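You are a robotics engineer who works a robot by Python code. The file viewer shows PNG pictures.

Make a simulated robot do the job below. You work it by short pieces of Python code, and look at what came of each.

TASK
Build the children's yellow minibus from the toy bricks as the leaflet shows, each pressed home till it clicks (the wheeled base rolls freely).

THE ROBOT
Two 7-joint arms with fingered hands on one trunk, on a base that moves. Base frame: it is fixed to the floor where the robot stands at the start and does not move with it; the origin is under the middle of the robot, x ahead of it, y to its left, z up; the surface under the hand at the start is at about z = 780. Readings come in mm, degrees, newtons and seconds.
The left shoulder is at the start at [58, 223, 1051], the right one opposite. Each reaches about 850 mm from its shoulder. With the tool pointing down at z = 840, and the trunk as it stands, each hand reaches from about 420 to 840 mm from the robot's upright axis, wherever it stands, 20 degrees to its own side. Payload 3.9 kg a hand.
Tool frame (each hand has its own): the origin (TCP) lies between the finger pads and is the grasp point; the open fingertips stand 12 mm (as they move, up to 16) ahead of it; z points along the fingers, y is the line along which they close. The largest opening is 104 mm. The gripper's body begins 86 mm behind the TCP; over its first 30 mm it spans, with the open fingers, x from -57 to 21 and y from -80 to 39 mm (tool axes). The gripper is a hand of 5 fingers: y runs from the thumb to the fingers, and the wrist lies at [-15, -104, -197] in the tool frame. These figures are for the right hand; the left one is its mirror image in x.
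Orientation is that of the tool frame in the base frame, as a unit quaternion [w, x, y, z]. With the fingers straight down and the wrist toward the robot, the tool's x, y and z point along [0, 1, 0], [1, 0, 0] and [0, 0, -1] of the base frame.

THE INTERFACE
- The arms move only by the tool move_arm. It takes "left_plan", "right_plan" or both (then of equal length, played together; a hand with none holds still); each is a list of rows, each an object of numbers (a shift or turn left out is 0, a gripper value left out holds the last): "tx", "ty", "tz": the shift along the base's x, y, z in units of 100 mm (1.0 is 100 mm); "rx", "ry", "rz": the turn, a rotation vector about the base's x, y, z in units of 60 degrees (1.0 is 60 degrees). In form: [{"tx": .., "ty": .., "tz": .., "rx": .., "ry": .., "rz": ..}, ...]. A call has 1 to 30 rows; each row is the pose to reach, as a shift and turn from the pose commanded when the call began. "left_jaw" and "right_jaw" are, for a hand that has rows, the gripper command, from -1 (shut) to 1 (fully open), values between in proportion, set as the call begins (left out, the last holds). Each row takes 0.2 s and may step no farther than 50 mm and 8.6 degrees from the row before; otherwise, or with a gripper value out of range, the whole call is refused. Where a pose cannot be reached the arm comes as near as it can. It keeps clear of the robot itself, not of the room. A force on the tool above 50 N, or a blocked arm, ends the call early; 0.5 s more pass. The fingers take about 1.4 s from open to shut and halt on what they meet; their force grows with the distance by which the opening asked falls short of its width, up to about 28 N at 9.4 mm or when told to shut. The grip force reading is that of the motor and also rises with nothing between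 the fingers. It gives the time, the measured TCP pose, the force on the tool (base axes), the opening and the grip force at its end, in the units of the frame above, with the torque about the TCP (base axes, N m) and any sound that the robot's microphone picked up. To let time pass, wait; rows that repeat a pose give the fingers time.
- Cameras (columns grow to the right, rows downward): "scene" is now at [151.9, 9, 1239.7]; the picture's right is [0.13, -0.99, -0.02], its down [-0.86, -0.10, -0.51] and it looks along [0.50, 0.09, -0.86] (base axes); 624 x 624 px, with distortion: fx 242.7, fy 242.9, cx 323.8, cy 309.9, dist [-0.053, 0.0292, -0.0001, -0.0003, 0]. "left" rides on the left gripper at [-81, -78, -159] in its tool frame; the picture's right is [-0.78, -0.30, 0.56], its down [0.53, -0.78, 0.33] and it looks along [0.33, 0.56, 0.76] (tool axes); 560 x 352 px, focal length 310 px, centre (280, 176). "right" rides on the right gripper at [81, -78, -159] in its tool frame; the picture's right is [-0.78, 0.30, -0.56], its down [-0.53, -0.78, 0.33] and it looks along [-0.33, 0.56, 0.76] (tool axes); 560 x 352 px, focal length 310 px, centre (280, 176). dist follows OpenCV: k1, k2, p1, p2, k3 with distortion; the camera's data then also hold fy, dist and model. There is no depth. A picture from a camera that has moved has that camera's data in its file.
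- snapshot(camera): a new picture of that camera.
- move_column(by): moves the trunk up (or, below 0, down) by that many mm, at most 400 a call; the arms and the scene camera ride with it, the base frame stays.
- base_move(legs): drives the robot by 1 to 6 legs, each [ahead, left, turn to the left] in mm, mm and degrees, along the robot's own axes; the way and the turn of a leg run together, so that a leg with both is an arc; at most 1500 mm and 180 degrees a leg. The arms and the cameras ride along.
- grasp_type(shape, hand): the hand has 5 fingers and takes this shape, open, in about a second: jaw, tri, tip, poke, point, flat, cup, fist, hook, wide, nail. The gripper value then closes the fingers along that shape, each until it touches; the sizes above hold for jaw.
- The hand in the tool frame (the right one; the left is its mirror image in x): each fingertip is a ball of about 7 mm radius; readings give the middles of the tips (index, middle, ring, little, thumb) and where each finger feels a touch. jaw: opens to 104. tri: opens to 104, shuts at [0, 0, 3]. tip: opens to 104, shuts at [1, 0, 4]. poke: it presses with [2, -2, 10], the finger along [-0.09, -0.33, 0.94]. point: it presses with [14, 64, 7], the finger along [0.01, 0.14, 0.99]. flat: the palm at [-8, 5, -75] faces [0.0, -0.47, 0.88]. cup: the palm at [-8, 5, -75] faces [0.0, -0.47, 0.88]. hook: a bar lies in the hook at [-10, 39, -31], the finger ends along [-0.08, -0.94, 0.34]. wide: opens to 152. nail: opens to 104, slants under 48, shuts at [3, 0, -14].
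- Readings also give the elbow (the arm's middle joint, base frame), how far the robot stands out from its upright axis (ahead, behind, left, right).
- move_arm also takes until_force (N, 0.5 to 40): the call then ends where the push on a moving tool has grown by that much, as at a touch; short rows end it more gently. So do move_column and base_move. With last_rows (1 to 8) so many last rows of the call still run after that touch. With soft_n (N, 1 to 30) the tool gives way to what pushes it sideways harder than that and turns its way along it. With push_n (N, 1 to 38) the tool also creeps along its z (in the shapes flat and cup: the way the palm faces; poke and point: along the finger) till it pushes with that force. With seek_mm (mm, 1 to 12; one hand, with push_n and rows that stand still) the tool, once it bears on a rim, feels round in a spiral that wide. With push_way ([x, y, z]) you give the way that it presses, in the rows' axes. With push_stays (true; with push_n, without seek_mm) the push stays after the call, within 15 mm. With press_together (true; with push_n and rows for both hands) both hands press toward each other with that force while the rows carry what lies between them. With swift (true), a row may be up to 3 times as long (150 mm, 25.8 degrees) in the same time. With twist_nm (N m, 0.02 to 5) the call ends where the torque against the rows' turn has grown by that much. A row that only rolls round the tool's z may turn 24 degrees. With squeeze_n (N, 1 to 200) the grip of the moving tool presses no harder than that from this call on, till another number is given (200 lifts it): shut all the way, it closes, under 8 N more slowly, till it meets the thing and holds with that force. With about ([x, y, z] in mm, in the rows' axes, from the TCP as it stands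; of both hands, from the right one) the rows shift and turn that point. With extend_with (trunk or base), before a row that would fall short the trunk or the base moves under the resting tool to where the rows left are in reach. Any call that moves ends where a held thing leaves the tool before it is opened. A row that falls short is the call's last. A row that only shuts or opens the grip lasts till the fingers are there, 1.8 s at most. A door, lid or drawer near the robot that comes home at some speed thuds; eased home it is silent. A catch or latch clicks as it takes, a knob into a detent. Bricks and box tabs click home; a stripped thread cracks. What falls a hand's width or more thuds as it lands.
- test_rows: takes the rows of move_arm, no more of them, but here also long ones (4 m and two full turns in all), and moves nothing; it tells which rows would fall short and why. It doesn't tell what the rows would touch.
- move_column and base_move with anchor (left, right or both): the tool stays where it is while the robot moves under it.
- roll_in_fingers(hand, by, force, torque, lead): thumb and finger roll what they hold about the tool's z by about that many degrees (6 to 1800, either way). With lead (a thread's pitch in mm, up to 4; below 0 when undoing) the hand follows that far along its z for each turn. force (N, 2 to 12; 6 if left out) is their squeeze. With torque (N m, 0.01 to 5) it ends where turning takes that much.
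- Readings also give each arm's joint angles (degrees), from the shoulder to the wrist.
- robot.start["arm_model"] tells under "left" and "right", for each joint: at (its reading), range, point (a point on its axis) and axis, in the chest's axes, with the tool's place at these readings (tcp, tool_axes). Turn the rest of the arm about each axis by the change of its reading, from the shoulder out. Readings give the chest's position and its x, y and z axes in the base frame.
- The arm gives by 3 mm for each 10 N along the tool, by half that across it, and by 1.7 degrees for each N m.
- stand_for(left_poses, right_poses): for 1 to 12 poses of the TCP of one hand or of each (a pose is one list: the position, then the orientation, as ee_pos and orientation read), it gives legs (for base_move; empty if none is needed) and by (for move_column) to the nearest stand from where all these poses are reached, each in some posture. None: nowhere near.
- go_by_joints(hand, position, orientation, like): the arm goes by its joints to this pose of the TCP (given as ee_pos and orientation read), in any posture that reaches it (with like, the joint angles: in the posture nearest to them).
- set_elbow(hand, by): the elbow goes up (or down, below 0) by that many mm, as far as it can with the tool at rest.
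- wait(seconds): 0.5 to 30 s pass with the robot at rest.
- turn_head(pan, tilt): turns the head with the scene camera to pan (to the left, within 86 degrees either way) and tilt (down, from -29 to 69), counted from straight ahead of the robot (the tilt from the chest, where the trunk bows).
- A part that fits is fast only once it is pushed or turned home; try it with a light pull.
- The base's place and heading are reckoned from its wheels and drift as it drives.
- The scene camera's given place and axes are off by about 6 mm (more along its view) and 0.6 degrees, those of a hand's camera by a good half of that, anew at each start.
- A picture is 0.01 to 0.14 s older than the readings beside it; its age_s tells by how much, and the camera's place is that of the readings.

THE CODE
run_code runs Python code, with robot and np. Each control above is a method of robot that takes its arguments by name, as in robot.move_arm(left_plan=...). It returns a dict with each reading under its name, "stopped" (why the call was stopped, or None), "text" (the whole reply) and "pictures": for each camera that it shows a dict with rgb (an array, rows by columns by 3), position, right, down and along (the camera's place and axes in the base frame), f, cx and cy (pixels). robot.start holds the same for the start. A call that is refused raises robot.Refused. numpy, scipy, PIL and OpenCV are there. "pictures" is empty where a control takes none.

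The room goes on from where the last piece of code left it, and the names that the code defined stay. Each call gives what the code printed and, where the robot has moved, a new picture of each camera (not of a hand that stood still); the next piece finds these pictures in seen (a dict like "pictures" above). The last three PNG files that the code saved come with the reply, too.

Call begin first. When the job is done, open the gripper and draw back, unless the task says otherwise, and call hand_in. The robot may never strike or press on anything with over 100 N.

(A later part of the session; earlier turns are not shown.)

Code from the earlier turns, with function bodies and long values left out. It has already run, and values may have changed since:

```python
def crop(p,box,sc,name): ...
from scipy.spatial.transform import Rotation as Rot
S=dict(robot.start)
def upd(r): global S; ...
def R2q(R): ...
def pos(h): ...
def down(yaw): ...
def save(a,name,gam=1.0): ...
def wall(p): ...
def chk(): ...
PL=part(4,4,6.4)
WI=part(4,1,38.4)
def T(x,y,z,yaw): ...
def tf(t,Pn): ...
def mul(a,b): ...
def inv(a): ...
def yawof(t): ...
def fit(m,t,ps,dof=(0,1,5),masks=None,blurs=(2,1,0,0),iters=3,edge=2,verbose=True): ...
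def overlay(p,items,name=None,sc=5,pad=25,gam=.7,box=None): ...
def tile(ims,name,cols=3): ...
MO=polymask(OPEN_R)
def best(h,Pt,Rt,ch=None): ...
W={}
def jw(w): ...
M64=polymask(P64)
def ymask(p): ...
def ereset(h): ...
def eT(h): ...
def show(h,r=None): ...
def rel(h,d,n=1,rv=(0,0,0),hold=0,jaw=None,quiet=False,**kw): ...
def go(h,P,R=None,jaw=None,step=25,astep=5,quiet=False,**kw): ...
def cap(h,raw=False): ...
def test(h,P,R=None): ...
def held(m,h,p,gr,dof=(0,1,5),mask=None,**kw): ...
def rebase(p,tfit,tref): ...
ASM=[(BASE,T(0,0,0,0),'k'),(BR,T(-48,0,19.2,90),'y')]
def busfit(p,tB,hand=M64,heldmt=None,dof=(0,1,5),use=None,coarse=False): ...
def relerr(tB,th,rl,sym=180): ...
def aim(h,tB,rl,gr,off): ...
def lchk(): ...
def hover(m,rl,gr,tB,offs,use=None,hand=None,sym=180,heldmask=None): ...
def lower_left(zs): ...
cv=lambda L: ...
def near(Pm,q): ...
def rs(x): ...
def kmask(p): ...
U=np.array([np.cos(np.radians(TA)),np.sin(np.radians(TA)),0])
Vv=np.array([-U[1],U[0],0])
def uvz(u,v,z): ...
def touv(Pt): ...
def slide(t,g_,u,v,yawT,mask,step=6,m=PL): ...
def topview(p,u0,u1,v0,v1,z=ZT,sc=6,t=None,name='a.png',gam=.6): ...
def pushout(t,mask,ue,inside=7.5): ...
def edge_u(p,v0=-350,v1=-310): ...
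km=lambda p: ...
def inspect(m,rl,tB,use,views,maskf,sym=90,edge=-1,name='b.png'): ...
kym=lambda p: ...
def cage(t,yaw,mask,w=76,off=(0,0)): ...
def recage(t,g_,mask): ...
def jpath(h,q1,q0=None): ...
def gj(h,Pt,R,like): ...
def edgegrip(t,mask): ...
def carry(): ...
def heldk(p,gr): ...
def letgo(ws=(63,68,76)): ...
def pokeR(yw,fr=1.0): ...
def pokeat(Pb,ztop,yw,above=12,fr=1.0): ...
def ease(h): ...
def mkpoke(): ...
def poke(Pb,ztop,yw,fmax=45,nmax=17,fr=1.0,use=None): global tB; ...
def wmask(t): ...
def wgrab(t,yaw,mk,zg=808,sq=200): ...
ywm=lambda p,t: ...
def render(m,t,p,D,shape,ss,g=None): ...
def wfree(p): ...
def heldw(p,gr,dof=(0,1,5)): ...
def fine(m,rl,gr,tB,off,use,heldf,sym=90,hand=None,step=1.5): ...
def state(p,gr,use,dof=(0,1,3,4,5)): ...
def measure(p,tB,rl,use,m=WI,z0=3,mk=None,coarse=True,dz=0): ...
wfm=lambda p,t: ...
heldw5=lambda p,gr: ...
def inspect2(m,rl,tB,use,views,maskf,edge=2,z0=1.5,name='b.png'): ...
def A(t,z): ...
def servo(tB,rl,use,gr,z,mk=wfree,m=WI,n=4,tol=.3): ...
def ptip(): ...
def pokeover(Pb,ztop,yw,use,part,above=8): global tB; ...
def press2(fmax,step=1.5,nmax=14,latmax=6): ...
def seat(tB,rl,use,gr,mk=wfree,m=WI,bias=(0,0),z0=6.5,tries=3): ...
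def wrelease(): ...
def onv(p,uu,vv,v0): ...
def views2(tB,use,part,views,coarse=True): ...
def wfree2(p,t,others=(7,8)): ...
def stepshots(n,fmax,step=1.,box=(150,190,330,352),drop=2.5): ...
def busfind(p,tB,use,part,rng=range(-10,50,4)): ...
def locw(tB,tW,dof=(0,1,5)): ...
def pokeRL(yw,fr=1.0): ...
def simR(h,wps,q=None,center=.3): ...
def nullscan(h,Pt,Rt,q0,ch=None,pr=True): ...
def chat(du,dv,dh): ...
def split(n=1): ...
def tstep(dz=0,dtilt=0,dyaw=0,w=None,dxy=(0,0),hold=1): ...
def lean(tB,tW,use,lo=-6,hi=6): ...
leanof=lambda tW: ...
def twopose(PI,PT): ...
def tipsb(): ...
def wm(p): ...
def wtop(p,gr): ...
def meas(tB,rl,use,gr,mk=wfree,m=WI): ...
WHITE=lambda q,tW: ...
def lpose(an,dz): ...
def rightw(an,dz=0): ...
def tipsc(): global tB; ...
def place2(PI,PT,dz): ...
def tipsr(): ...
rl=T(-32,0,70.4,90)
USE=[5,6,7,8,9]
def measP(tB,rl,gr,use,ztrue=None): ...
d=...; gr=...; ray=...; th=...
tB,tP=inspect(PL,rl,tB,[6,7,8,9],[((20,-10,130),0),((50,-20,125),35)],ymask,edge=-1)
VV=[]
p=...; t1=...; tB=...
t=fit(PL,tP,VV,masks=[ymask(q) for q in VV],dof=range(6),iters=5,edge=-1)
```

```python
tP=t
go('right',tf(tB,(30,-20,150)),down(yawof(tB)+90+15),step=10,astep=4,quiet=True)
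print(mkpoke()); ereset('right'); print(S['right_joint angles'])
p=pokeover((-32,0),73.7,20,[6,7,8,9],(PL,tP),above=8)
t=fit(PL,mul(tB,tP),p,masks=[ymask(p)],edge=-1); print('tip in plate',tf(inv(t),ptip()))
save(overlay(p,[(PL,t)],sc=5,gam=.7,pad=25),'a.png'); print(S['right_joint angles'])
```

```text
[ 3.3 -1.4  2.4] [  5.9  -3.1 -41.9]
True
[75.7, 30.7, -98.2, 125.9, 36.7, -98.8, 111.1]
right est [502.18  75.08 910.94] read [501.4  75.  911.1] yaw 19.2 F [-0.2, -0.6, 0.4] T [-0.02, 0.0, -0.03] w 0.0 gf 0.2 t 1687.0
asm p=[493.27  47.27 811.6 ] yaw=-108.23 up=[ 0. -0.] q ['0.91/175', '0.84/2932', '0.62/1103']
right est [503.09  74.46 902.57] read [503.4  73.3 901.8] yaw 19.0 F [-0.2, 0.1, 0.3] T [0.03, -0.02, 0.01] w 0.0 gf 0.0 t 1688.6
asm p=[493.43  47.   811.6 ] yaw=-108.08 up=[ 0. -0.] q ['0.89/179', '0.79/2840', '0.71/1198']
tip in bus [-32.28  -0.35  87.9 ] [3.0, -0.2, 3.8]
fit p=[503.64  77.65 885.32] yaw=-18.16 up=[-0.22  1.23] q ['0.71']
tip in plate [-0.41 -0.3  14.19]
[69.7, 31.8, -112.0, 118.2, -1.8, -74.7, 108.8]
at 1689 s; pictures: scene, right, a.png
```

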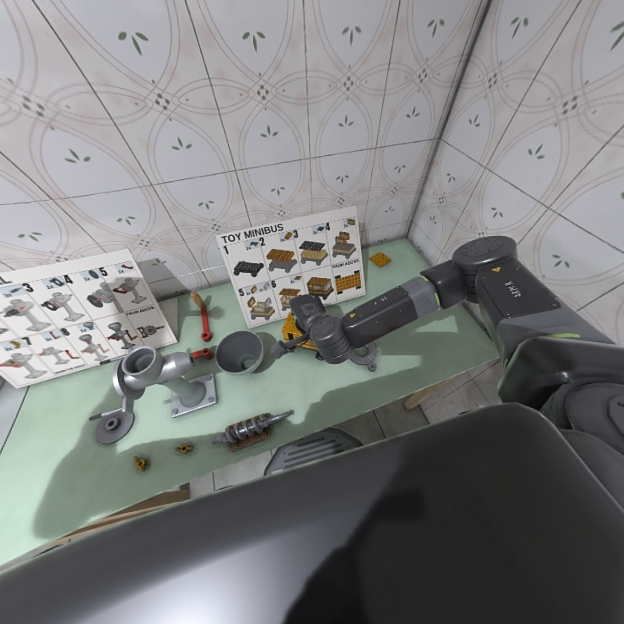

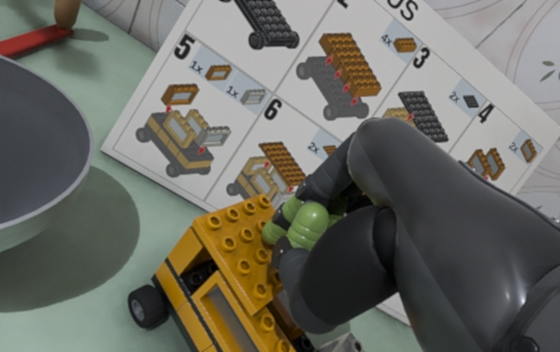

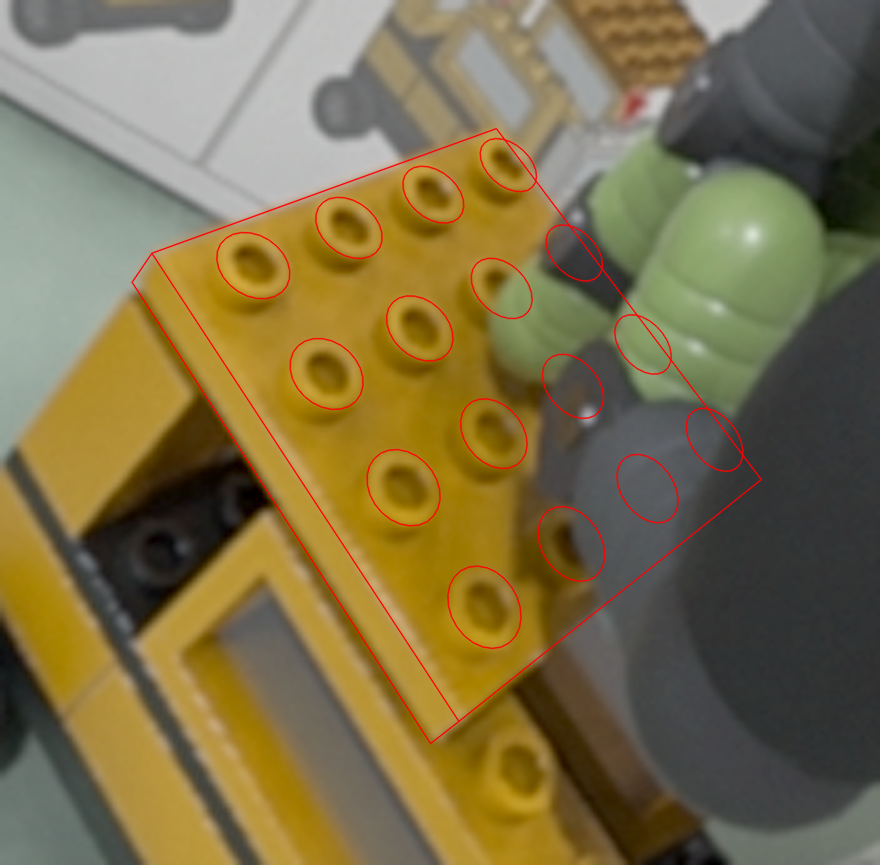

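```python
r=rel('right',[0,0,-12],n=10,until_force=3)
print('tip in bus',tf(inv(tB),ptip()))
if r['stopped']:
    c,tot=press2(32,step=1.5,nmax=14,latmax=6); print(c,tot)
p=cap('right',raw=True); crop(p,(100,150,400,352),4,'a.png')
```

```text
right est [502.78  74.94 894.3 ] read [501.7  76.1 894.3] yaw 19.0 F [-0.1, -0.1, 0.2] T [0.03, 0.0, -0.02] w 0.0 gf 0.1 t 1691.2
      ["stopped in row 10 (right hand): the force on the tool changed by as much as was asked; the commanded pose now lies on the row's line, as far along as the tool got", 'right_touch: [[1.3, -1.9, 9.9], -, -, -, -]']
tip in bus [-32.04   0.1   80.18]
1.5 [501.7  76.4 894. ] [-0.2  0.7  2.2] [1.4, 0.8, 3.1] ['right_touch: [[0.7, 1.7, 9.9], -, -, -, -]']
3.0 [501.4  76.  893.9] [ 0.4 -0.2  4.8] [1.4, 0.8, 3.1] ['right_touch: [[0.5, 3.2, 10.3], -, -, -, -]']
4.5 [502.8  74.8 893.8] [-0.4 -1.1  6.6] [1.4, 0.8, 3.1] ['right_touch: [[1.0, 3.0, 9.6], -, -, -, -]']
6.0 [502.7  74.8 893.6] [-0.7  0.3  9.5] [1.4, 0.8, 3.1] ['right_touch: [[1.2, 4.3, 10.0], -, -, -, -]']
7.5 [501.9  76.5 893. ] [-0.1 -0.2 12.1] [1.4, 0.3, 2.6] ['right_touch: [[1.9, 2.8, 9.1], -, -, -, -]']
9.0 [501.9  77.  893.5] [-0.5 -0.6 13.1] [2.1, 1.2, 2.6] ['right_touch: [[0.7, 4.2, 10.6], -, -, -, -]']
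10.5 [501.6  76.8 893.4] [-0.8  0.  17.2] [2.1, 1.2, 2.6] ['right_touch: [[1.1, 3.9, 11.0], -, -, -, -]']
12.0 [503.3  77.7 893.7] [-0.3  0.8 17.2] [2.1, 1.2, 2.6] ['right_touch: [[3.6, 2.3, 10.2], -, -, -, -]']
13.5 [503.1  77.5 893.2] [ 0.   0.2 20.1] [2.1, 1.2, 2.6] ['right_touch: [[3.4, 3.7, 10.0], -, -, -, -]']
15.0 [503.   77.1 891.2] [-0.7  0.4 21.1] [2.1, 1.2, 2.6] ['right_touch: [[2.9, 3.8, 9.1], -, -, -, -]']
16.5 [503.   77.6 891.1] [-0.8  0.6 23.5] [2.1, 1.2, 2.6] ['right_touch: [[3.1, 4.0, 9.8], -, -, -, -]']
18.0 [502.6  77.  890.6] [-1.9  1.5 23.1] [2.1, 1.2, 2.6] ['heard: click', 'right_touch: [[-0.3, 3.9, 10.3], -, -, -, -]']
True 18.0
  (pose off by [ 0.29  2.28 12.54] )
at 1700 s; pictures: scene, right, a.png
```

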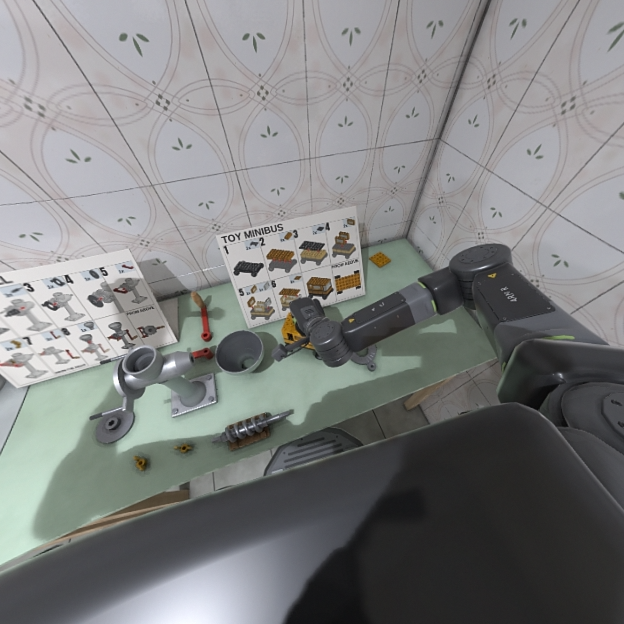

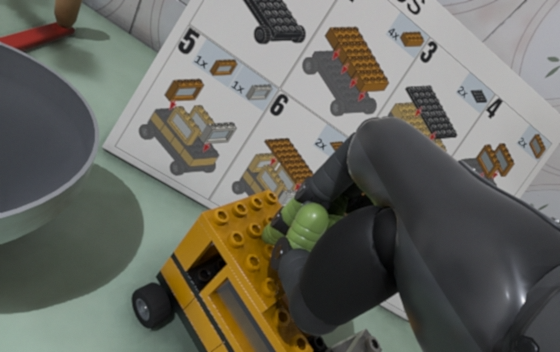

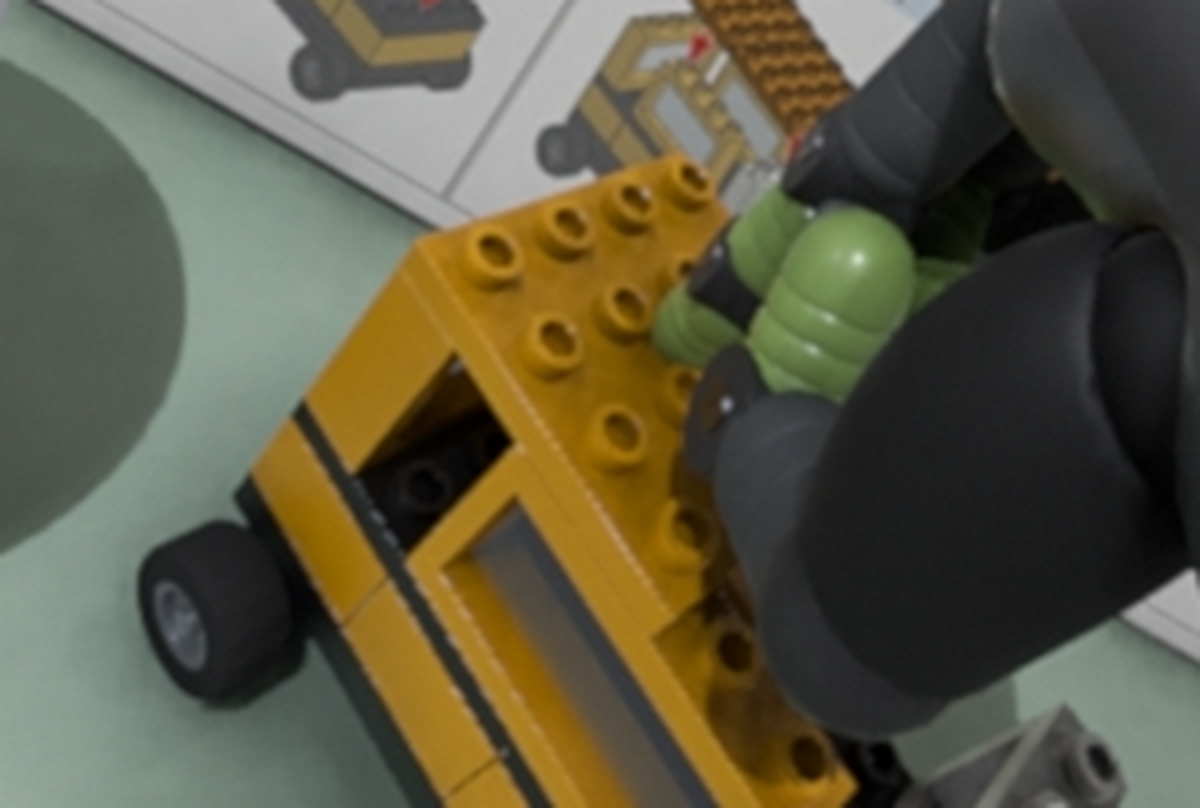

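```python
ease('right'); rel('right',[0,0,6],n=4,quiet=True); rel('right',[0,0,40],n=6,quiet=True); ereset('right'); show('right')
ASM.append((PL,rl,'y')); print(len(ASM))
upd(robot.grasp_type(shape='tri',hand='right')); print(S['right_fingertips'])
tB,tP=inspect(PL,rl,tB,[6,7,8],[((45,30,135),0),((45,-60,125),0)],ymask,edge=-1)
```

```text
(pose off by [ -1.46  -0.91 -11.22] )
right est [501.61  76.3  891.46] read [501.6  76.3 891.4] yaw 19.0 F [-1.6, 0.1, 1.4] T [0.01, 0.01, 0.01] w 0.0 gf 0.1 t 1703.0
right est [502.6  74.8 936.1] read [502.6  74.8 936.1] yaw 19.0 F [-0.8, -0.4, -0.4] T [0.03, 0.0, 0.0] w 0.0 gf 0.1 t 1706.1
12
[[6.7, 51.0, 5.6], [-7.6, 54.1, 4.2], [-24.5, -7.7, -55.8], [-37.0, -9.3, -61.7], [-0.1, -55.8, 2.2]]
asm p=[494.64  50.55 810.7 ] yaw=-108.04 up=[ 0. -0.] q ['0.47/1545', '0.67/1177', '0.65/1511']
asm p=[493.51  49.99 812.  ] yaw=-108.10 up=[ 0. -0.] q ['0.75/520', '0.74/1195', '0.91/2385']
 level fit [ 0.08  0.16 -0.72] dyaw -0.09
fit p=[-31.92   0.2   69.68] yaw=89.81 up=[-0.54 -0.41] q ['0.77', '0.81']
 6dof [ 0.08  0.2  -0.72]
at 1715 s; pictures: scene, right
```

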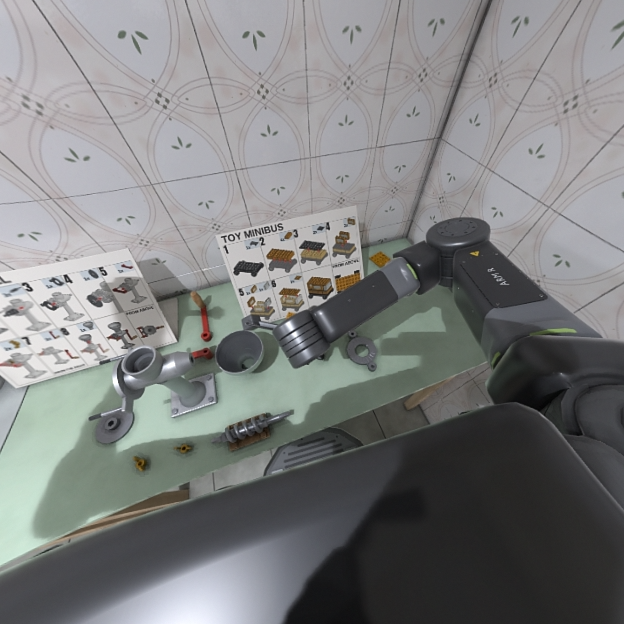

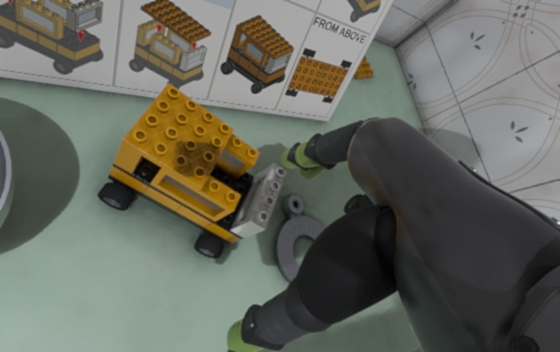

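```python
go('right',uvz(450,-250,1000),down(5),step=15,astep=4,jaw=jw(76),quiet=True)
r=go('right',uvz(500,-400,1020),down(20),step=15,astep=4); chk()
print(r['text'])
t=W['yp2']; yw=(yawof(t)+45)%90-45; print(yw)
for y_ in (yw,yw-90):
    Pt=np.r_[t[0][:2],792]; print(y_,test('right',Pt,down(y_)))
    print(robot.stand_for(right_poses=[list(map(float,np.r_[Pt,R2q(down(y_))]))])['text'][:300])
```

```text
right est [ 592.64 -241.39 1020.67] read [ 592.4 -241.3 1021.1] yaw 20.1 F [0.1, 0.5, 0.1] T [0.0, 0.02, 0.01] w 75.4 gf 0.0 t 1723.2
  elbow [276.2, -486.2, 1275.9] wall 99
time_s: 1723.2
left_ee_pos: [300.9, 521.1, 1329.5]
left_orientation: [0.001, 0.708, 0.706, 0.0]
left_force: [-0.3, 0.6, 1.1]
left_ft_torque: [0.0, 0.0, 0.0]
left_grip_width: 46.4
left_gripper_force: 0.1
left_shape: tri
left_fingertips: [[-8.9, 31.5, 3.9], [9.0, 32.3, 4.3], [24.8, -6.4, -56.2], [36.3, -8.2, -61.7], [0.9, -31.8, 2.4]]
left_joint angles: [124.5, 86.0, -73.4, 104.1, 101.0, -101.8, 10.2]
left_elbow: [-0.8, 568.6, 1298.2]
right_ee_pos: [592.4, -241.3, 1021.1]
right_orientation: [0.001, 0.573, 0.82, 0.0]
right_force: [0.1, 0.5, 0.1]
right_ft_torque: [0.0, 0.02, 0.01]
right_grip_width: 75.4
right_gripper_force: 0.0
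right_shape: tri
right_fingertips: [[8.8, 44.7, 4.0], [-8.8, 45.4, 3.7], [-24.5, -7.7, -55.8], [-35.9, -9.6, -61.8], [0.2, -46.4, 3.5]]
right_joint angles: [98.9, 80.2, -109.4, 112.7, 66.9, -47.1, 34.4]
right_elbow: [276.2, -486.2, 1275.9]
right joints allow a turn about the tool's z of: [140.0, -190.0]
trunk travel left (down, up): [-380.0, 11.0]
robot x, y, heading: [76.6, 26.5, 12.5]
stands out: [522.0, 308.0, 610.0, 610.0]
chest position: [46.7, 18.5, 1269.0]
chest axes: [[0.9768, 0.2143, -0.0005], [-0.2143, 0.9768, -0.0002], [0.0004, 0.0003, 1.0]]
head pan, tilt: [-14.9, 55.0]
34.04036482165341
34.04036482165341 right hand would fall short: row 6, 7 (row 6: the arm is stretched; short by 30.0 mm and 1.0 degrees; the last pose is in reach with the trunk moved by -300.0 mm; with extend_with the robot looks for a place from which the rows are in reach)
legs: [[150.0, -75.0, 0.0]]
by: -100.0
-55.95963517834659 right hand would fall short: row 7, 8 (row 7: the arm is stretched; short by 18.0 mm and 4.0 degrees; the last pose is in reach with the trunk moved by -250.0 mm; with extend_with the robot looks for a place from which the rows are in reach)
legs: [[225.0, -75.0, 0.0]]
by: 0.0
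at 1723 s; pictures: scene, right
```

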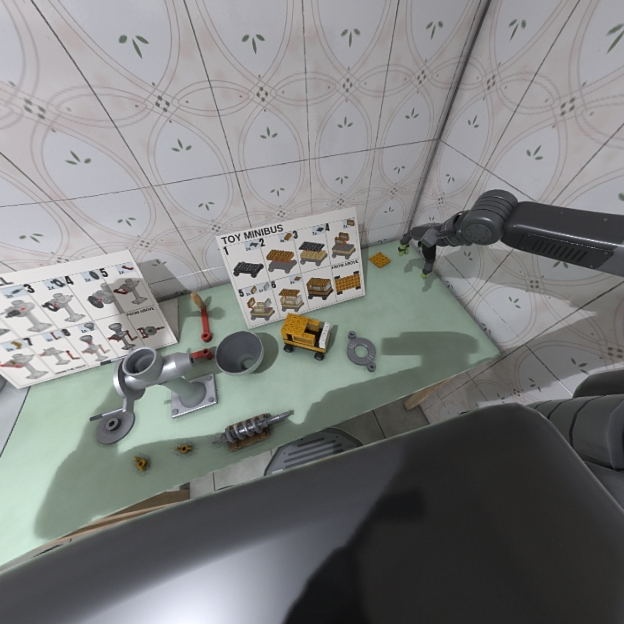

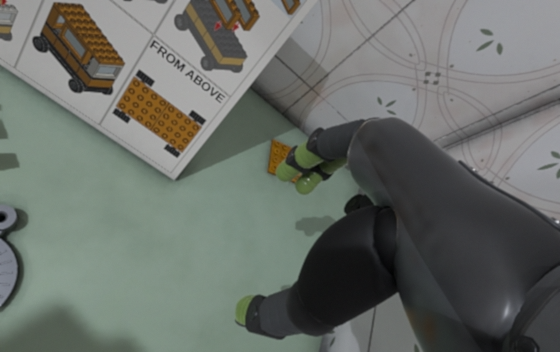

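```python
upd(robot.grasp_type(shape='point',hand='right')); upd(robot.wait(seconds=1)); print(S['right_fingertips'],S['right_grip_width'])
PTIP=np.array(S['right_fingertips'][0])
def ptat(Pt,R): return np.array(Pt)-R.apply(PTIP)
for yw in (10,20,30):
  for tilt in (0,6):
    R=down(yw)*Rot.from_euler('x',-tilt,degrees=True); P=ptat(np.r_[t[0][:2],792],R); o=best('right',P,R)
    print(yw,tilt,R.apply([0,0,1]).round(2),np.round(o[0]),'%.1f %.1f'%o[1:3],'elbow wall %.0f'%wall(o[3]),'cam',touv(P+R.apply([81,-78,-159])).round(),test('right',P,R)[:120])
```

```text
[[13.7, 62.9, -0.5], [-10.3, -6.5, -57.4], [-24.6, -8.6, -62.9], [-36.5, -9.8, -66.4], [17.5, 31.4, -27.4]] 96.0
10 0 [ 0.  0. -1.] [ 59.  25. -55.  10.  84. -31. -29.] 5.9 8.2 elbow wall 281 cam [ 616. -394.  950.] every row is in reach
10 6 [ 0.1   0.02 -0.99] [ 52.  24. -19.  15.  57. -29. -35.] 0.0 12.9 elbow wall 280 cam [ 600. -392.  935.] every row is in reach
20 0 [ 0.  0. -1.] [ 60.  22. -20.   2.  63. -38. -53.] 38.8 0.0 elbow wall 289 cam [ 604. -418.  950.] right hand would fall short: row 7 (row 7: the arm is stretched; short by 21.0 mm and 0.0 degrees; the last pose is in r
20 6 [ 0.1   0.04 -0.99] [ 57.  26. -78.   5. -43.  32. 115.] 31.5 2.9 elbow wall 280 cam [ 588. -419.  935.] right hand would fall short: row 7 (row 7: the arm is stretched; short by 14.0 mm and 0.0 degrees; the last pose is in r
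30 0 [ 0.  0. -1.] [ 61.  23. -13.   2.  60. -46. -66.] 65.8 0.0 elbow wall 282 cam [ 596. -444.  950.] right hand would fall short: row 7 (row 7: the arm is stretched; short by 41.0 mm and 1.0 degrees; the last pose is in r
30 6 [ 0.09  0.05 -0.99] [  59.   27. -100.    2.  -14.   41.  101.] 43.9 0.0 elbow wall 275 cam [ 580. -448.  935.] right hand would fall short: row 7 (row 7: the arm is stretched; short by 37.0 mm and 1.0 degrees; the last pose is in r
at 1726 s; pictures: scene, right
```

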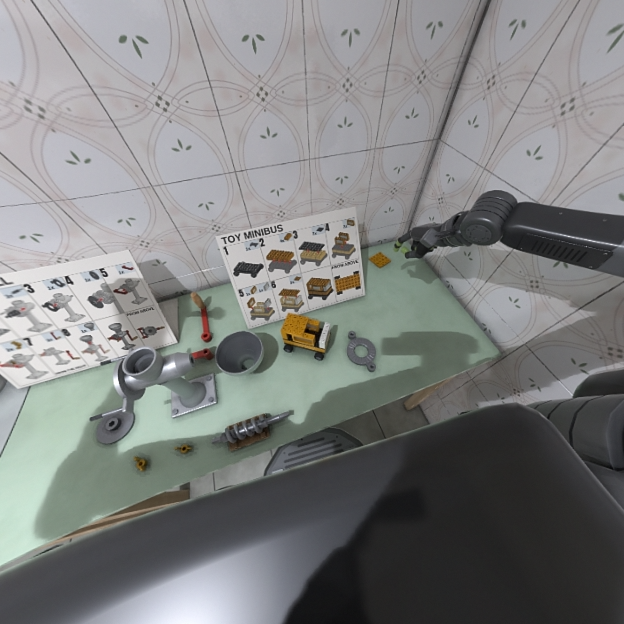

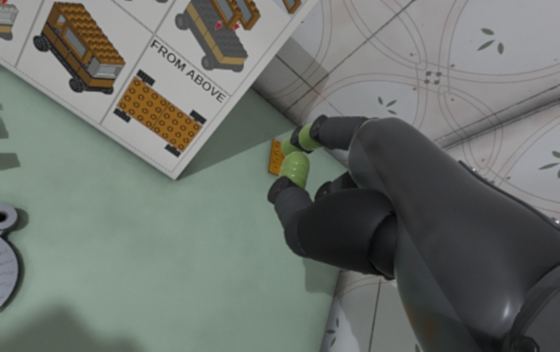

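```python
r=upd(robot.move_column(by=-90)); ereset('right'); ereset('left'); print([l for l in r['text'].split('\n') if l.startswith(('chest','stands','trunk','left_ee','right_ee','stopped'))], r['stopped']); chk()
PTIP=np.array(S['right_fingertips'][0]); print(PTIP)
for yw in (5,10,15,20):
  for tilt in (6,):
    R=down(yw)*Rot.from_euler('x',-tilt,degrees=True); P=ptat(np.r_[t[0][:2],792],R); o=best('right',P,R)
    print(yw,tilt,np.round(o[0]),'%.1f %.1f'%o[1:3],'elbow wall %.0f'%wall(o[3]),'cam',touv(P+R.apply([81,-78,-159])).round(),test('right',P,R)[:120])
```

```text
['left_ee_pos: [299.5, 520.5, 1240.4]', 'right_ee_pos: [593.8, -240.1, 930.2]', 'trunk travel left (down, up): [-290.0, 101.0]', 'stands out: [517.0, 373.0, 612.0, 613.0]', 'chest position: [57.7, 21.7, 1176.4]', 'chest axes: [[0.9761, 0.2141, -0.0376], [-0.2143, 0.9768, -0.0002], [0.0367, 0.0082, 0.9993]]'] None
  elbow [272.8, -491.4, 1145.9] wall 95
[14.7 61.7  0.7]
5 6 [ 43.  36. -25.  56.  39. -47.   6.] 0.0 54.1 elbow wall 224 cam [ 609. -381.  936.] every row is in reach
10 6 [ 45.  37. -25.  53.  46. -46.  -4.] 0.0 50.7 elbow wall 222 cam [ 601. -393.  936.] every row is in reach
15 6 [ 46.  36. -24.  48.  53. -46. -16.] 0.0 46.4 elbow wall 222 cam [ 594. -407.  936.] every row is in reach
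20 6 [ 47.  30.  -7.  43.  48. -52. -33.] 0.0 40.7 elbow wall 245 cam [ 589. -420.  936.] every row is in reach
at 1727 s; pictures: scene, right, left
```

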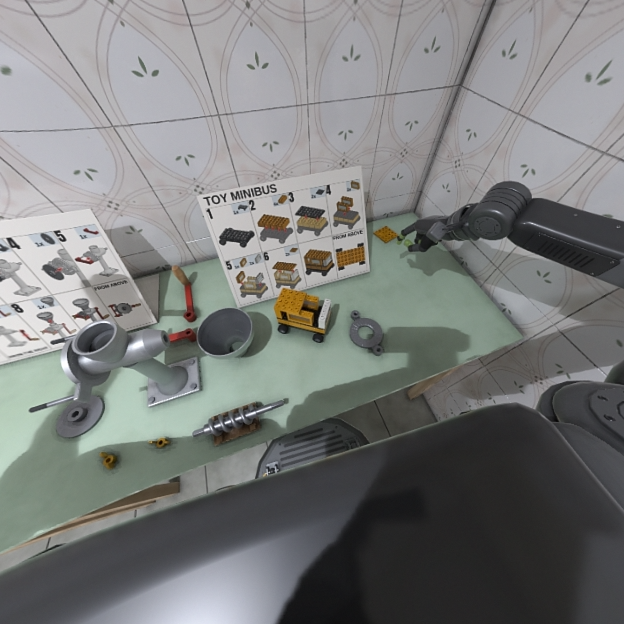

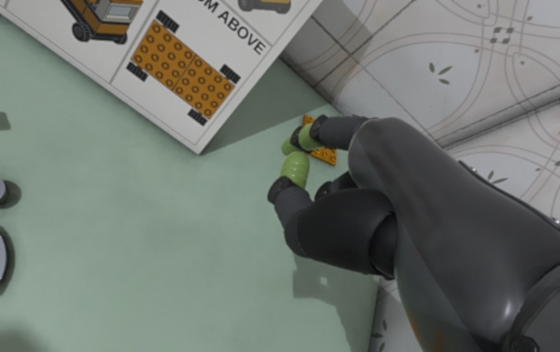

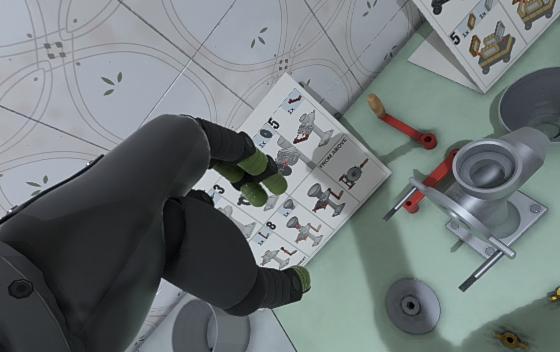

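```python
Rp=down(20)*Rot.from_euler('x',-6,degrees=True)
go('right',ptat(uvz(660,-490,880),Rp),Rp,step=12,astep=3,until_force=5); chk()
go('right',ptat(uvz(735,-520,845),Rp),Rp,step=8,astep=3,until_force=5); chk(); print(S['right_joint angles'])
p=cap('right'); t=T(*W['yp2'][0][:2],785.8,34); t=fit(PL,t,p,masks=[ymask(p)],blurs=(4,3,2,1,0,0)); save(overlay(p,[(PL,t)],sc=5,gam=.7,pad=40),'a.png'); print(touv(t[0]))
```

```text
right est [ 718.38 -317.4   873.76] read [ 717.9 -317.5  873.5] yaw 19.9 F [0.3, 0.5, 0.5] T [0.01, 0.01, 0.0] w 96.0 gf 0.1 t 1734.3
  elbow [316.8, -454.4, 1105.8] wall 118
right est [ 800.39 -325.41  839.08] read [ 801.1 -326.2  838.9] yaw 19.9 F [0.1, 0.8, 0.2] T [0.03, -0.01, 0.02] w 96.0 gf 0.1 t 1738.4
  elbow [387.2, -385.0, 1073.5] wall 164
[61.4, 50.9, -57.8, 46.6, 87.9, -41.4, -24.3]
fit p=[ 852.31 -244.66  785.8 ] yaw=34.25 up=[0. 0.] q ['0.87']
[ 747.72 -476.66  785.8 ]
at 1738 s; pictures: scene, right, a.png
```

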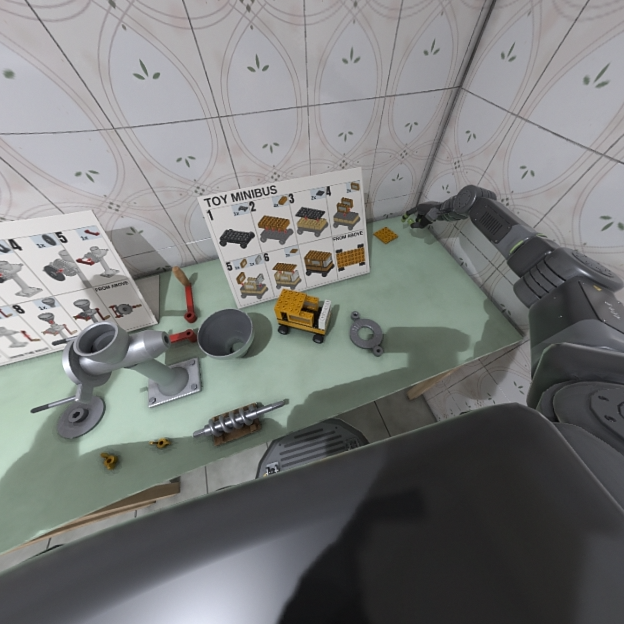

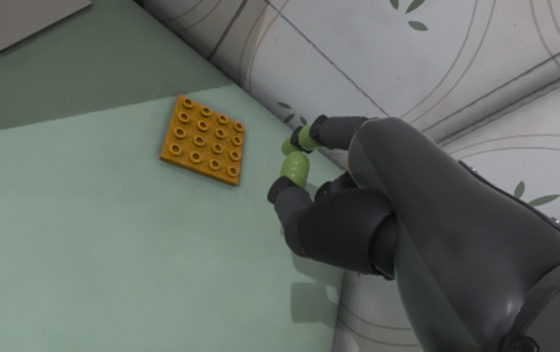

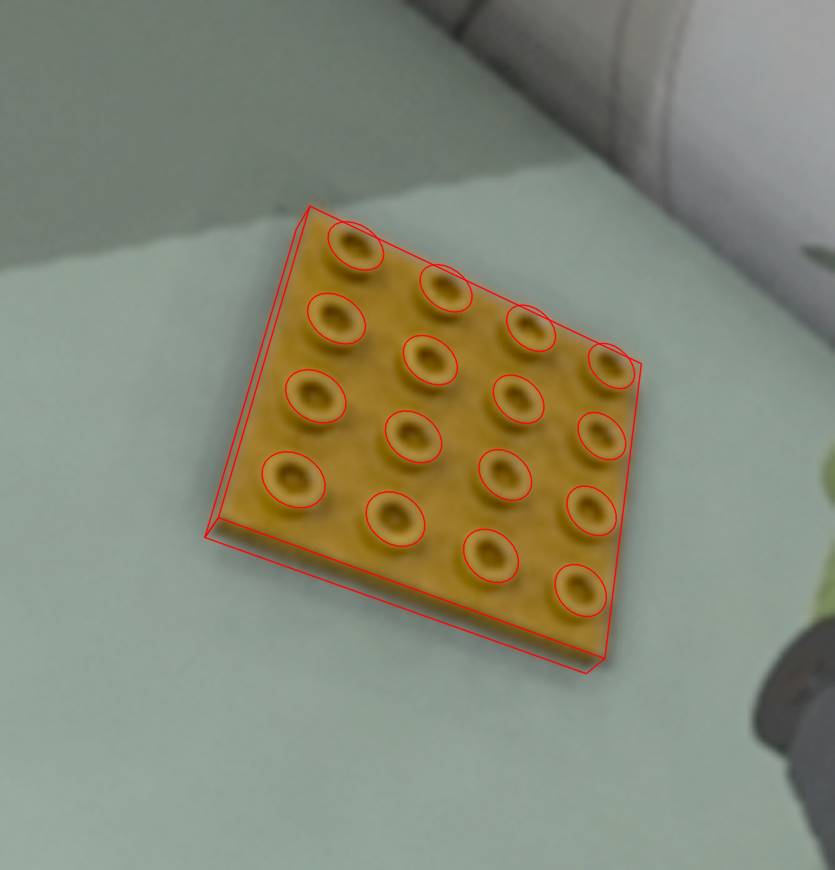

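```python
c_=tf(t,[-16,0,0])
go('right',ptat(c_+[0,0,35],Rp),Rp,step=8,astep=3,until_force=4,quiet=True)
go('right',ptat(c_+[0,0,17],Rp),Rp,step=4,until_force=3)
r=rel('right',[0,0,-14],n=14,until_force=1.5)
print('tip',tf(inv(t),tf(eT('right'),S['right_fingertips'][0])))
if r['stopped']:
    if S['right_force'][2]<1.2: rel('right',[0,0,-.8],hold=1)
    d_=uvz(0,0,0)*0+(-U*30+Vv*5)
    rel('right',d_,n=10,until_force=6)
p=cap('right'); t2=fit(PL,(t[0]+d_,t[1]),p,masks=[ymask(p)],blurs=(4,3,2,1,0,0)); save(overlay(p,[(PL,t2)],sc=5,gam=.7,pad=40),'a.png'); print(touv(t2[0]))
```

```text
right est [ 786.3  -288.66  797.12] read [ 786.1 -289.1  797.3] yaw 20.1 F [0.2, -0.3, 0.0] T [0.0, 0.02, 0.0] w 96.0 gf 0.1 t 1742.7
right est [ 786.  -288.4  787.5] read [ 785.1 -287.6  787.5] yaw 20.1 F [-0.4, -0.2, 0.8] T [0.04, -0.08, -0.03] w 0.0 gf 0.1 t 1745.8
      ["stopped in row 13 (right hand): the force on the tool changed by as much as was asked; the commanded pose now lies on the row's line, as far along as the tool got", 'right_touch: [[12.0, 69.1, 5.1], -, -, -, -]']
tip [-15.23  -0.47   8.38]
right est [ 786.1  -288.42  786.98] read [ 786.4 -288.5  787.3] yaw 20.1 F [-0.3, 0.8, 2.0] T [0.03, -0.09, 0.01] w 0.0 gf 0.0 t 1747.1
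      ['right_touch: [[11.9, 69.6, 4.9], -, -, -, -]']
right est [ 755.72 -292.23  786.81] read [ 755.1 -292.5  786.5] yaw 20.2 F [0.7, 0.1, 0.0] T [0.04, -0.07, -0.01] w 0.0 gf 0.1 t 1749.5
      ['right_touch: [[15.3, 59.2, 2.9], -, -, -, -]']
fit p=[ 825.02 -249.5   785.8 ] yaw=32.00 up=[0. 0.] q ['0.81']
[ 720.18 -473.54  785.8 ]
at 1749 s; pictures: scene, right, a.png
```

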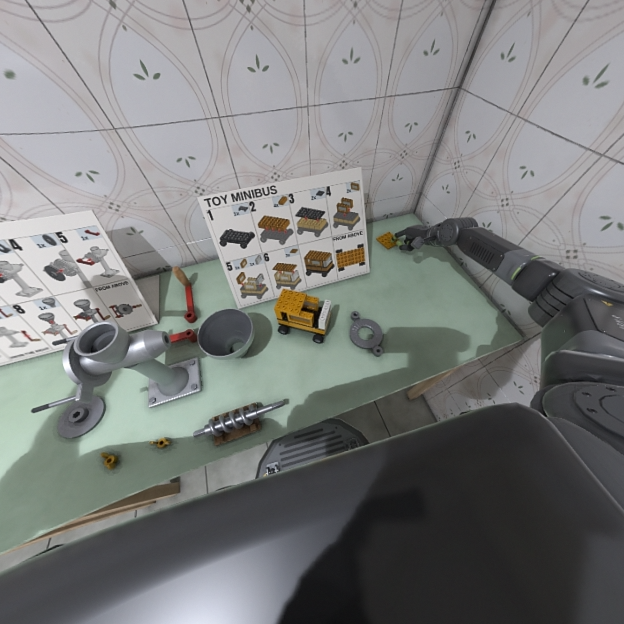

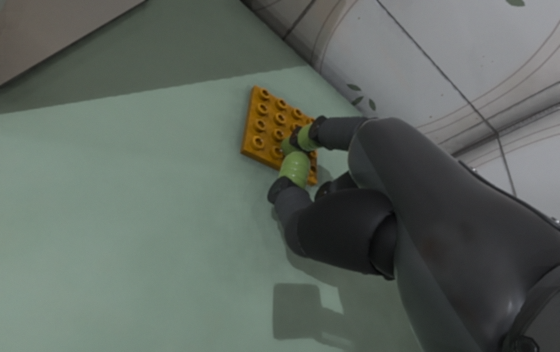

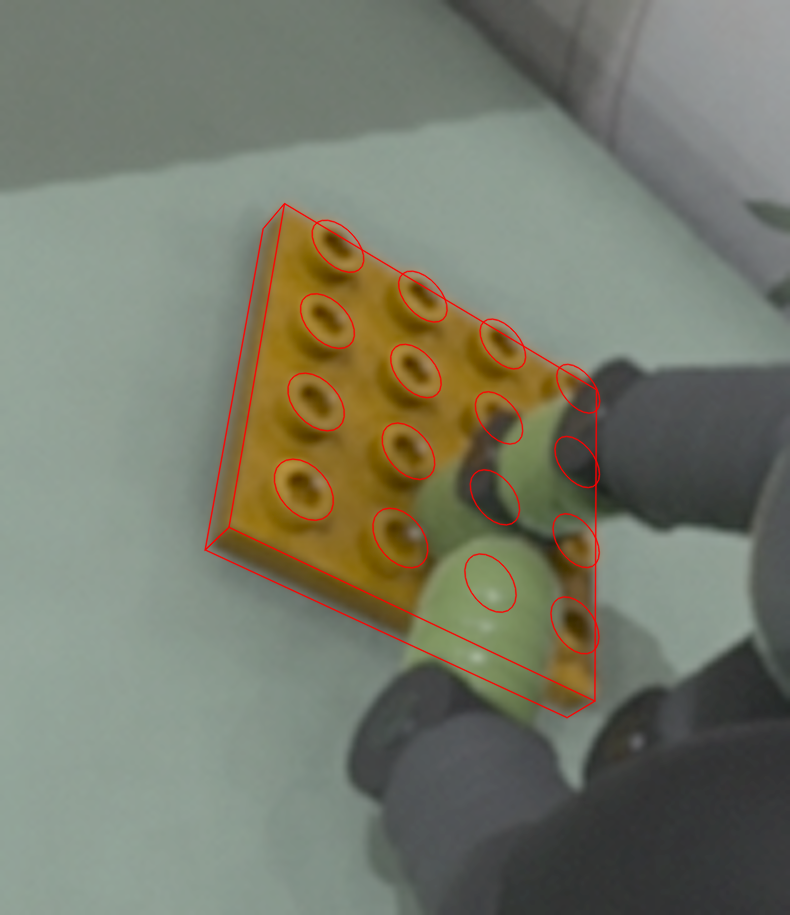

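```python
t=t2; ims=[]
rel('right',[0,0,-.7],hold=1,quiet=True)
for k in range(3):
    d_=-U*78+Vv*16
    r=rel('right',d_,n=16,until_force=6); chk()
    p=cap('right'); t=fit(PL,(t[0]+d_,t[1]),p,masks=[ymask(p)],blurs=(4,3,2,1,0,0)); ims.append(overlay(p,[(PL,t)],sc=3,gam=.7,pad=40)); print(touv(t[0]),'tip',tf(inv(t),tf(eT('right'),S['right_fingertips'][0])))
    if r['stopped'] or np.linalg.norm(tf(inv(t),tf(eT('right'),S['right_fingertips'][0]))[:2]-[-16,0])>9: break
tile(ims,'a.png')
```

```text
right est [ 676.06 -298.96  785.64] read [ 675.7 -298.6  785.1] yaw 20.2 F [0.1, -0.9, 2.2] T [0.05, -0.09, -0.04] w 95.8 gf 0.1 t 1753.7
      ['right_touch: [[12.7, 60.6, 4.8], -, -, -, -]']
  elbow [299.3, -460.4, 1079.1] wall 117
fit p=[ 743.72 -258.6   785.8 ] yaw=30.71 up=[0. 0.] q ['0.81']
[ 639.64 -459.18  785.8 ] tip [-17.2    0.77   6.  ]
right est [ 596.65 -305.69  785.28] read [ 596.7 -305.5  784.9] yaw 20.2 F [-0.8, 0.6, 0.8] T [-0.01, 0.01, 0.01] w 95.8 gf 0.0 t 1757.4
      ['right_touch: [[13.6, 62.9, 2.7], -, -, -, -]']
  elbow [255.0, -494.7, 1117.4] wall 97
fit p=[ 665.65 -263.55  785.8 ] yaw=31.32 up=[0. 0.] q ['0.81']
[ 563.39 -441.75  785.8 ] tip [-16.1    0.93   5.73]
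right est [ 517.8  -312.59  785.55] read [ 518.  -312.8  786.3] yaw 20.3 F [-0.3, 0.2, 0.9] T [0.04, -0.08, 0.07] w 0.0 gf 0.0 t 1761.9
      ['right_touch: [[13.5, 62.7, 4.3], -, -, -, -]']
  elbow [228.4, -506.3, 1174.1] wall 94
fit p=[ 586.04 -270.69  785.8 ] yaw=31.24 up=[0. 0.] q ['0.81']
[ 485.02 -425.98  785.8 ] tip [-16.89   2.31   5.4 ]
at 1762 s; pictures: scene, right, a.png
```

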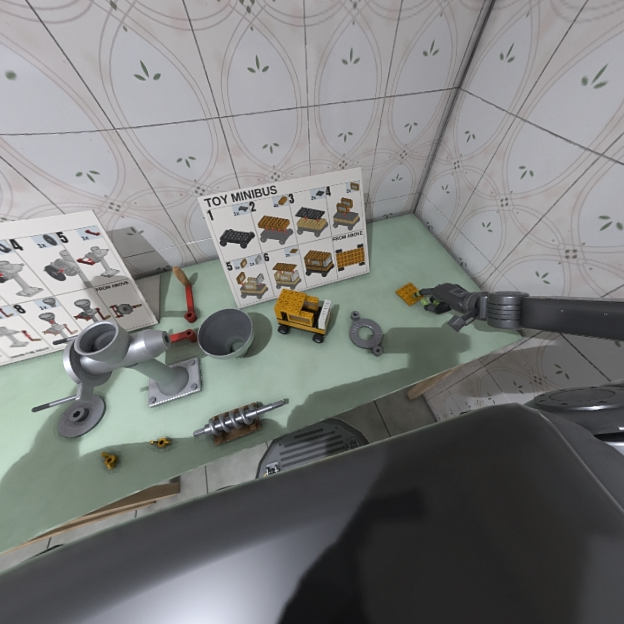

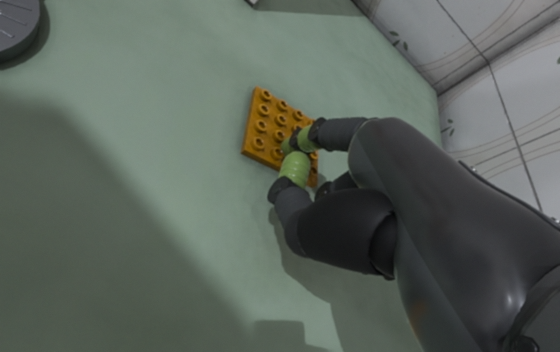

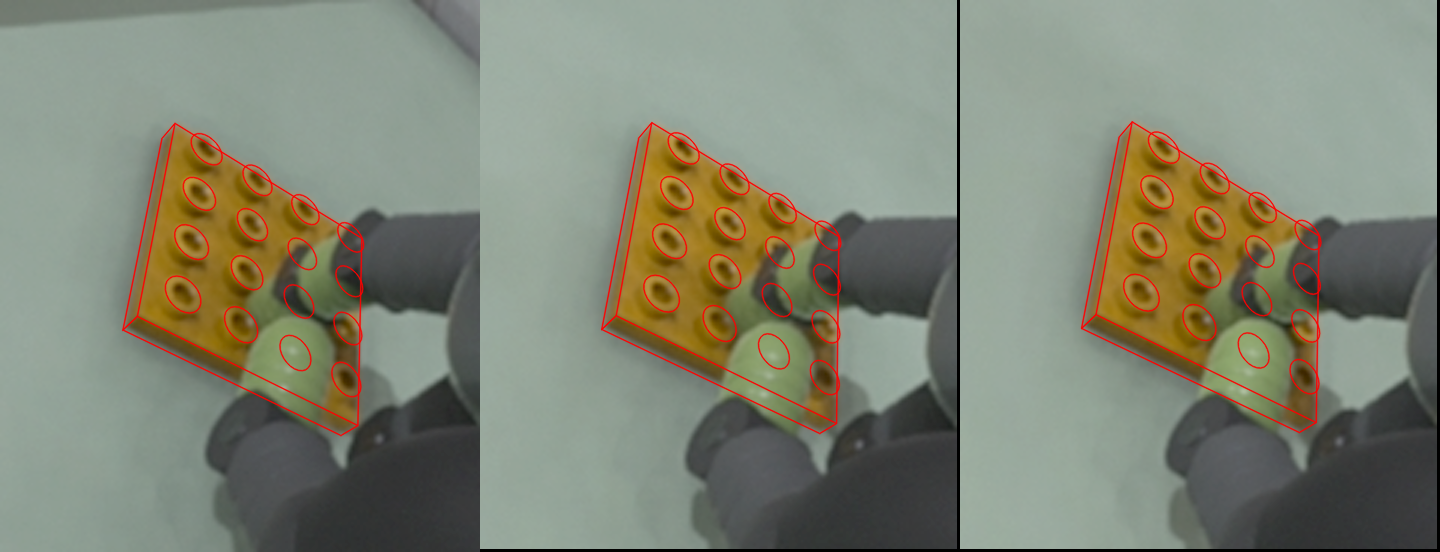

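```python
rel('right',[0,0,8],n=4,quiet=True); rel('right',[0,0,30],n=4,quiet=True)
r=upd(robot.move_column(by=90)); ereset('right'); ereset('left'); print(S['chest position'],pos('right')); chk()
upd(robot.grasp_type(shape='tri',hand='right')); ereset('right')
go('right',np.r_[t[0][:2],870],down(yawof(t)),step=10,astep=3,jaw=jw(76)); chk(); print(S['right_joint angles'],S['right_fingertips'])
p=cap('right'); t=fit(PL,t,p,masks=[ymask(p)],blurs=(4,3,2,1,0,0))
t,g_=cage(t,yawof(t),ymask,off=(0,0)); chk()
```

```text
[46.9, 18.6, 1264.7] [ 518.3 -312.8  913. ]
  elbow [210.2, -510.1, 1284.5] wall 95
right est [ 585.95 -271.05  869.88] read [ 585.9 -271.3  869.8] yaw 31.1 F [0.6, 0.0, 0.6] T [-0.01, -0.01, 0.03] w 76.1 gf 0.1 t 1769.7
  elbow [258.9, -480.9, 1166.5] wall 109
[24.3, 72.8, -46.9, 98.0, 67.4, -34.9, 4.7] [[8.8, 45.0, 4.2], [-9.4, 45.2, 3.7], [-25.1, -7.0, -55.5], [-37.5, -7.9, -61.7], [0.8, -46.5, 3.5]]
fit p=[ 584.45 -271.97  785.8 ] yaw=31.39 up=[0. 0.] q ['0.84']
right est [ 584.49 -271.92  814.15] read [ 584.6 -271.8  813.8] yaw 31.3 F [0.0, -0.2, 0.1] T [0.0, 0.0, -0.03] w 76.1 gf 0.0 t 1773.2
fit p=[ 585.08 -271.92  785.8 ] yaw=31.54 up=[0. 0.] q ['0.83']
right est [ 584.93 -271.91  794.84] read [ 584.4 -271.9  794.3] yaw 31.5 F [0.5, -0.2, 0.3] T [0.0, -0.03, -0.05] w 76.1 gf 0.0 t 1775.8
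fit p=[ 585.81 -271.38  785.8 ] yaw=31.27 up=[0. 0.] q ['0.79']
in tool: p=[-0.31  1.14  8.71] xaxis=[-0.01  1.   -0.  ] up=[-0.07 -0.09]
right est [ 584.74 -271.78  792.  ] read [ 585.  -272.1  792. ] yaw 31.5 F [-0.5, -1.2, 2.6] T [0.01, -0.12, -0.04] w 76.2 gf 0.1 t 1777.6
      ["stopped in row 7 (right hand): the force on the tool changed by as much as was asked; the commanded pose now lies on the row's line, as far along as the tool got", 'right_touch: [-, [-10.9, 44.5, 12.2], -, -, -]']
right est [ 584.74 -271.8   792.5 ] read [ 585.8 -272.1  793.3] yaw 31.5 F [0.1, 0.3, 1.3] T [0.01, 0.01, 0.0] w 60.1 gf 3.3 t 1779.9
      ['right_touch: [[8.9, 31.5, 6.4], [-9.2, 31.4, 7.1], -, -, [-0.2, -31.0, 7.1]]']
fit p=[ 585.16 -271.97  785.8 ] yaw=31.48 up=[0. 0.] q ['0.79']
in tool: p=[-0.26  0.14  6.54] xaxis=[-0.  1. -0.] up=[-0.15 -0.08]
  elbow [263.0, -461.1, 1128.4] wall 127
at 1780 s; pictures: scene, right, left, b.png
```

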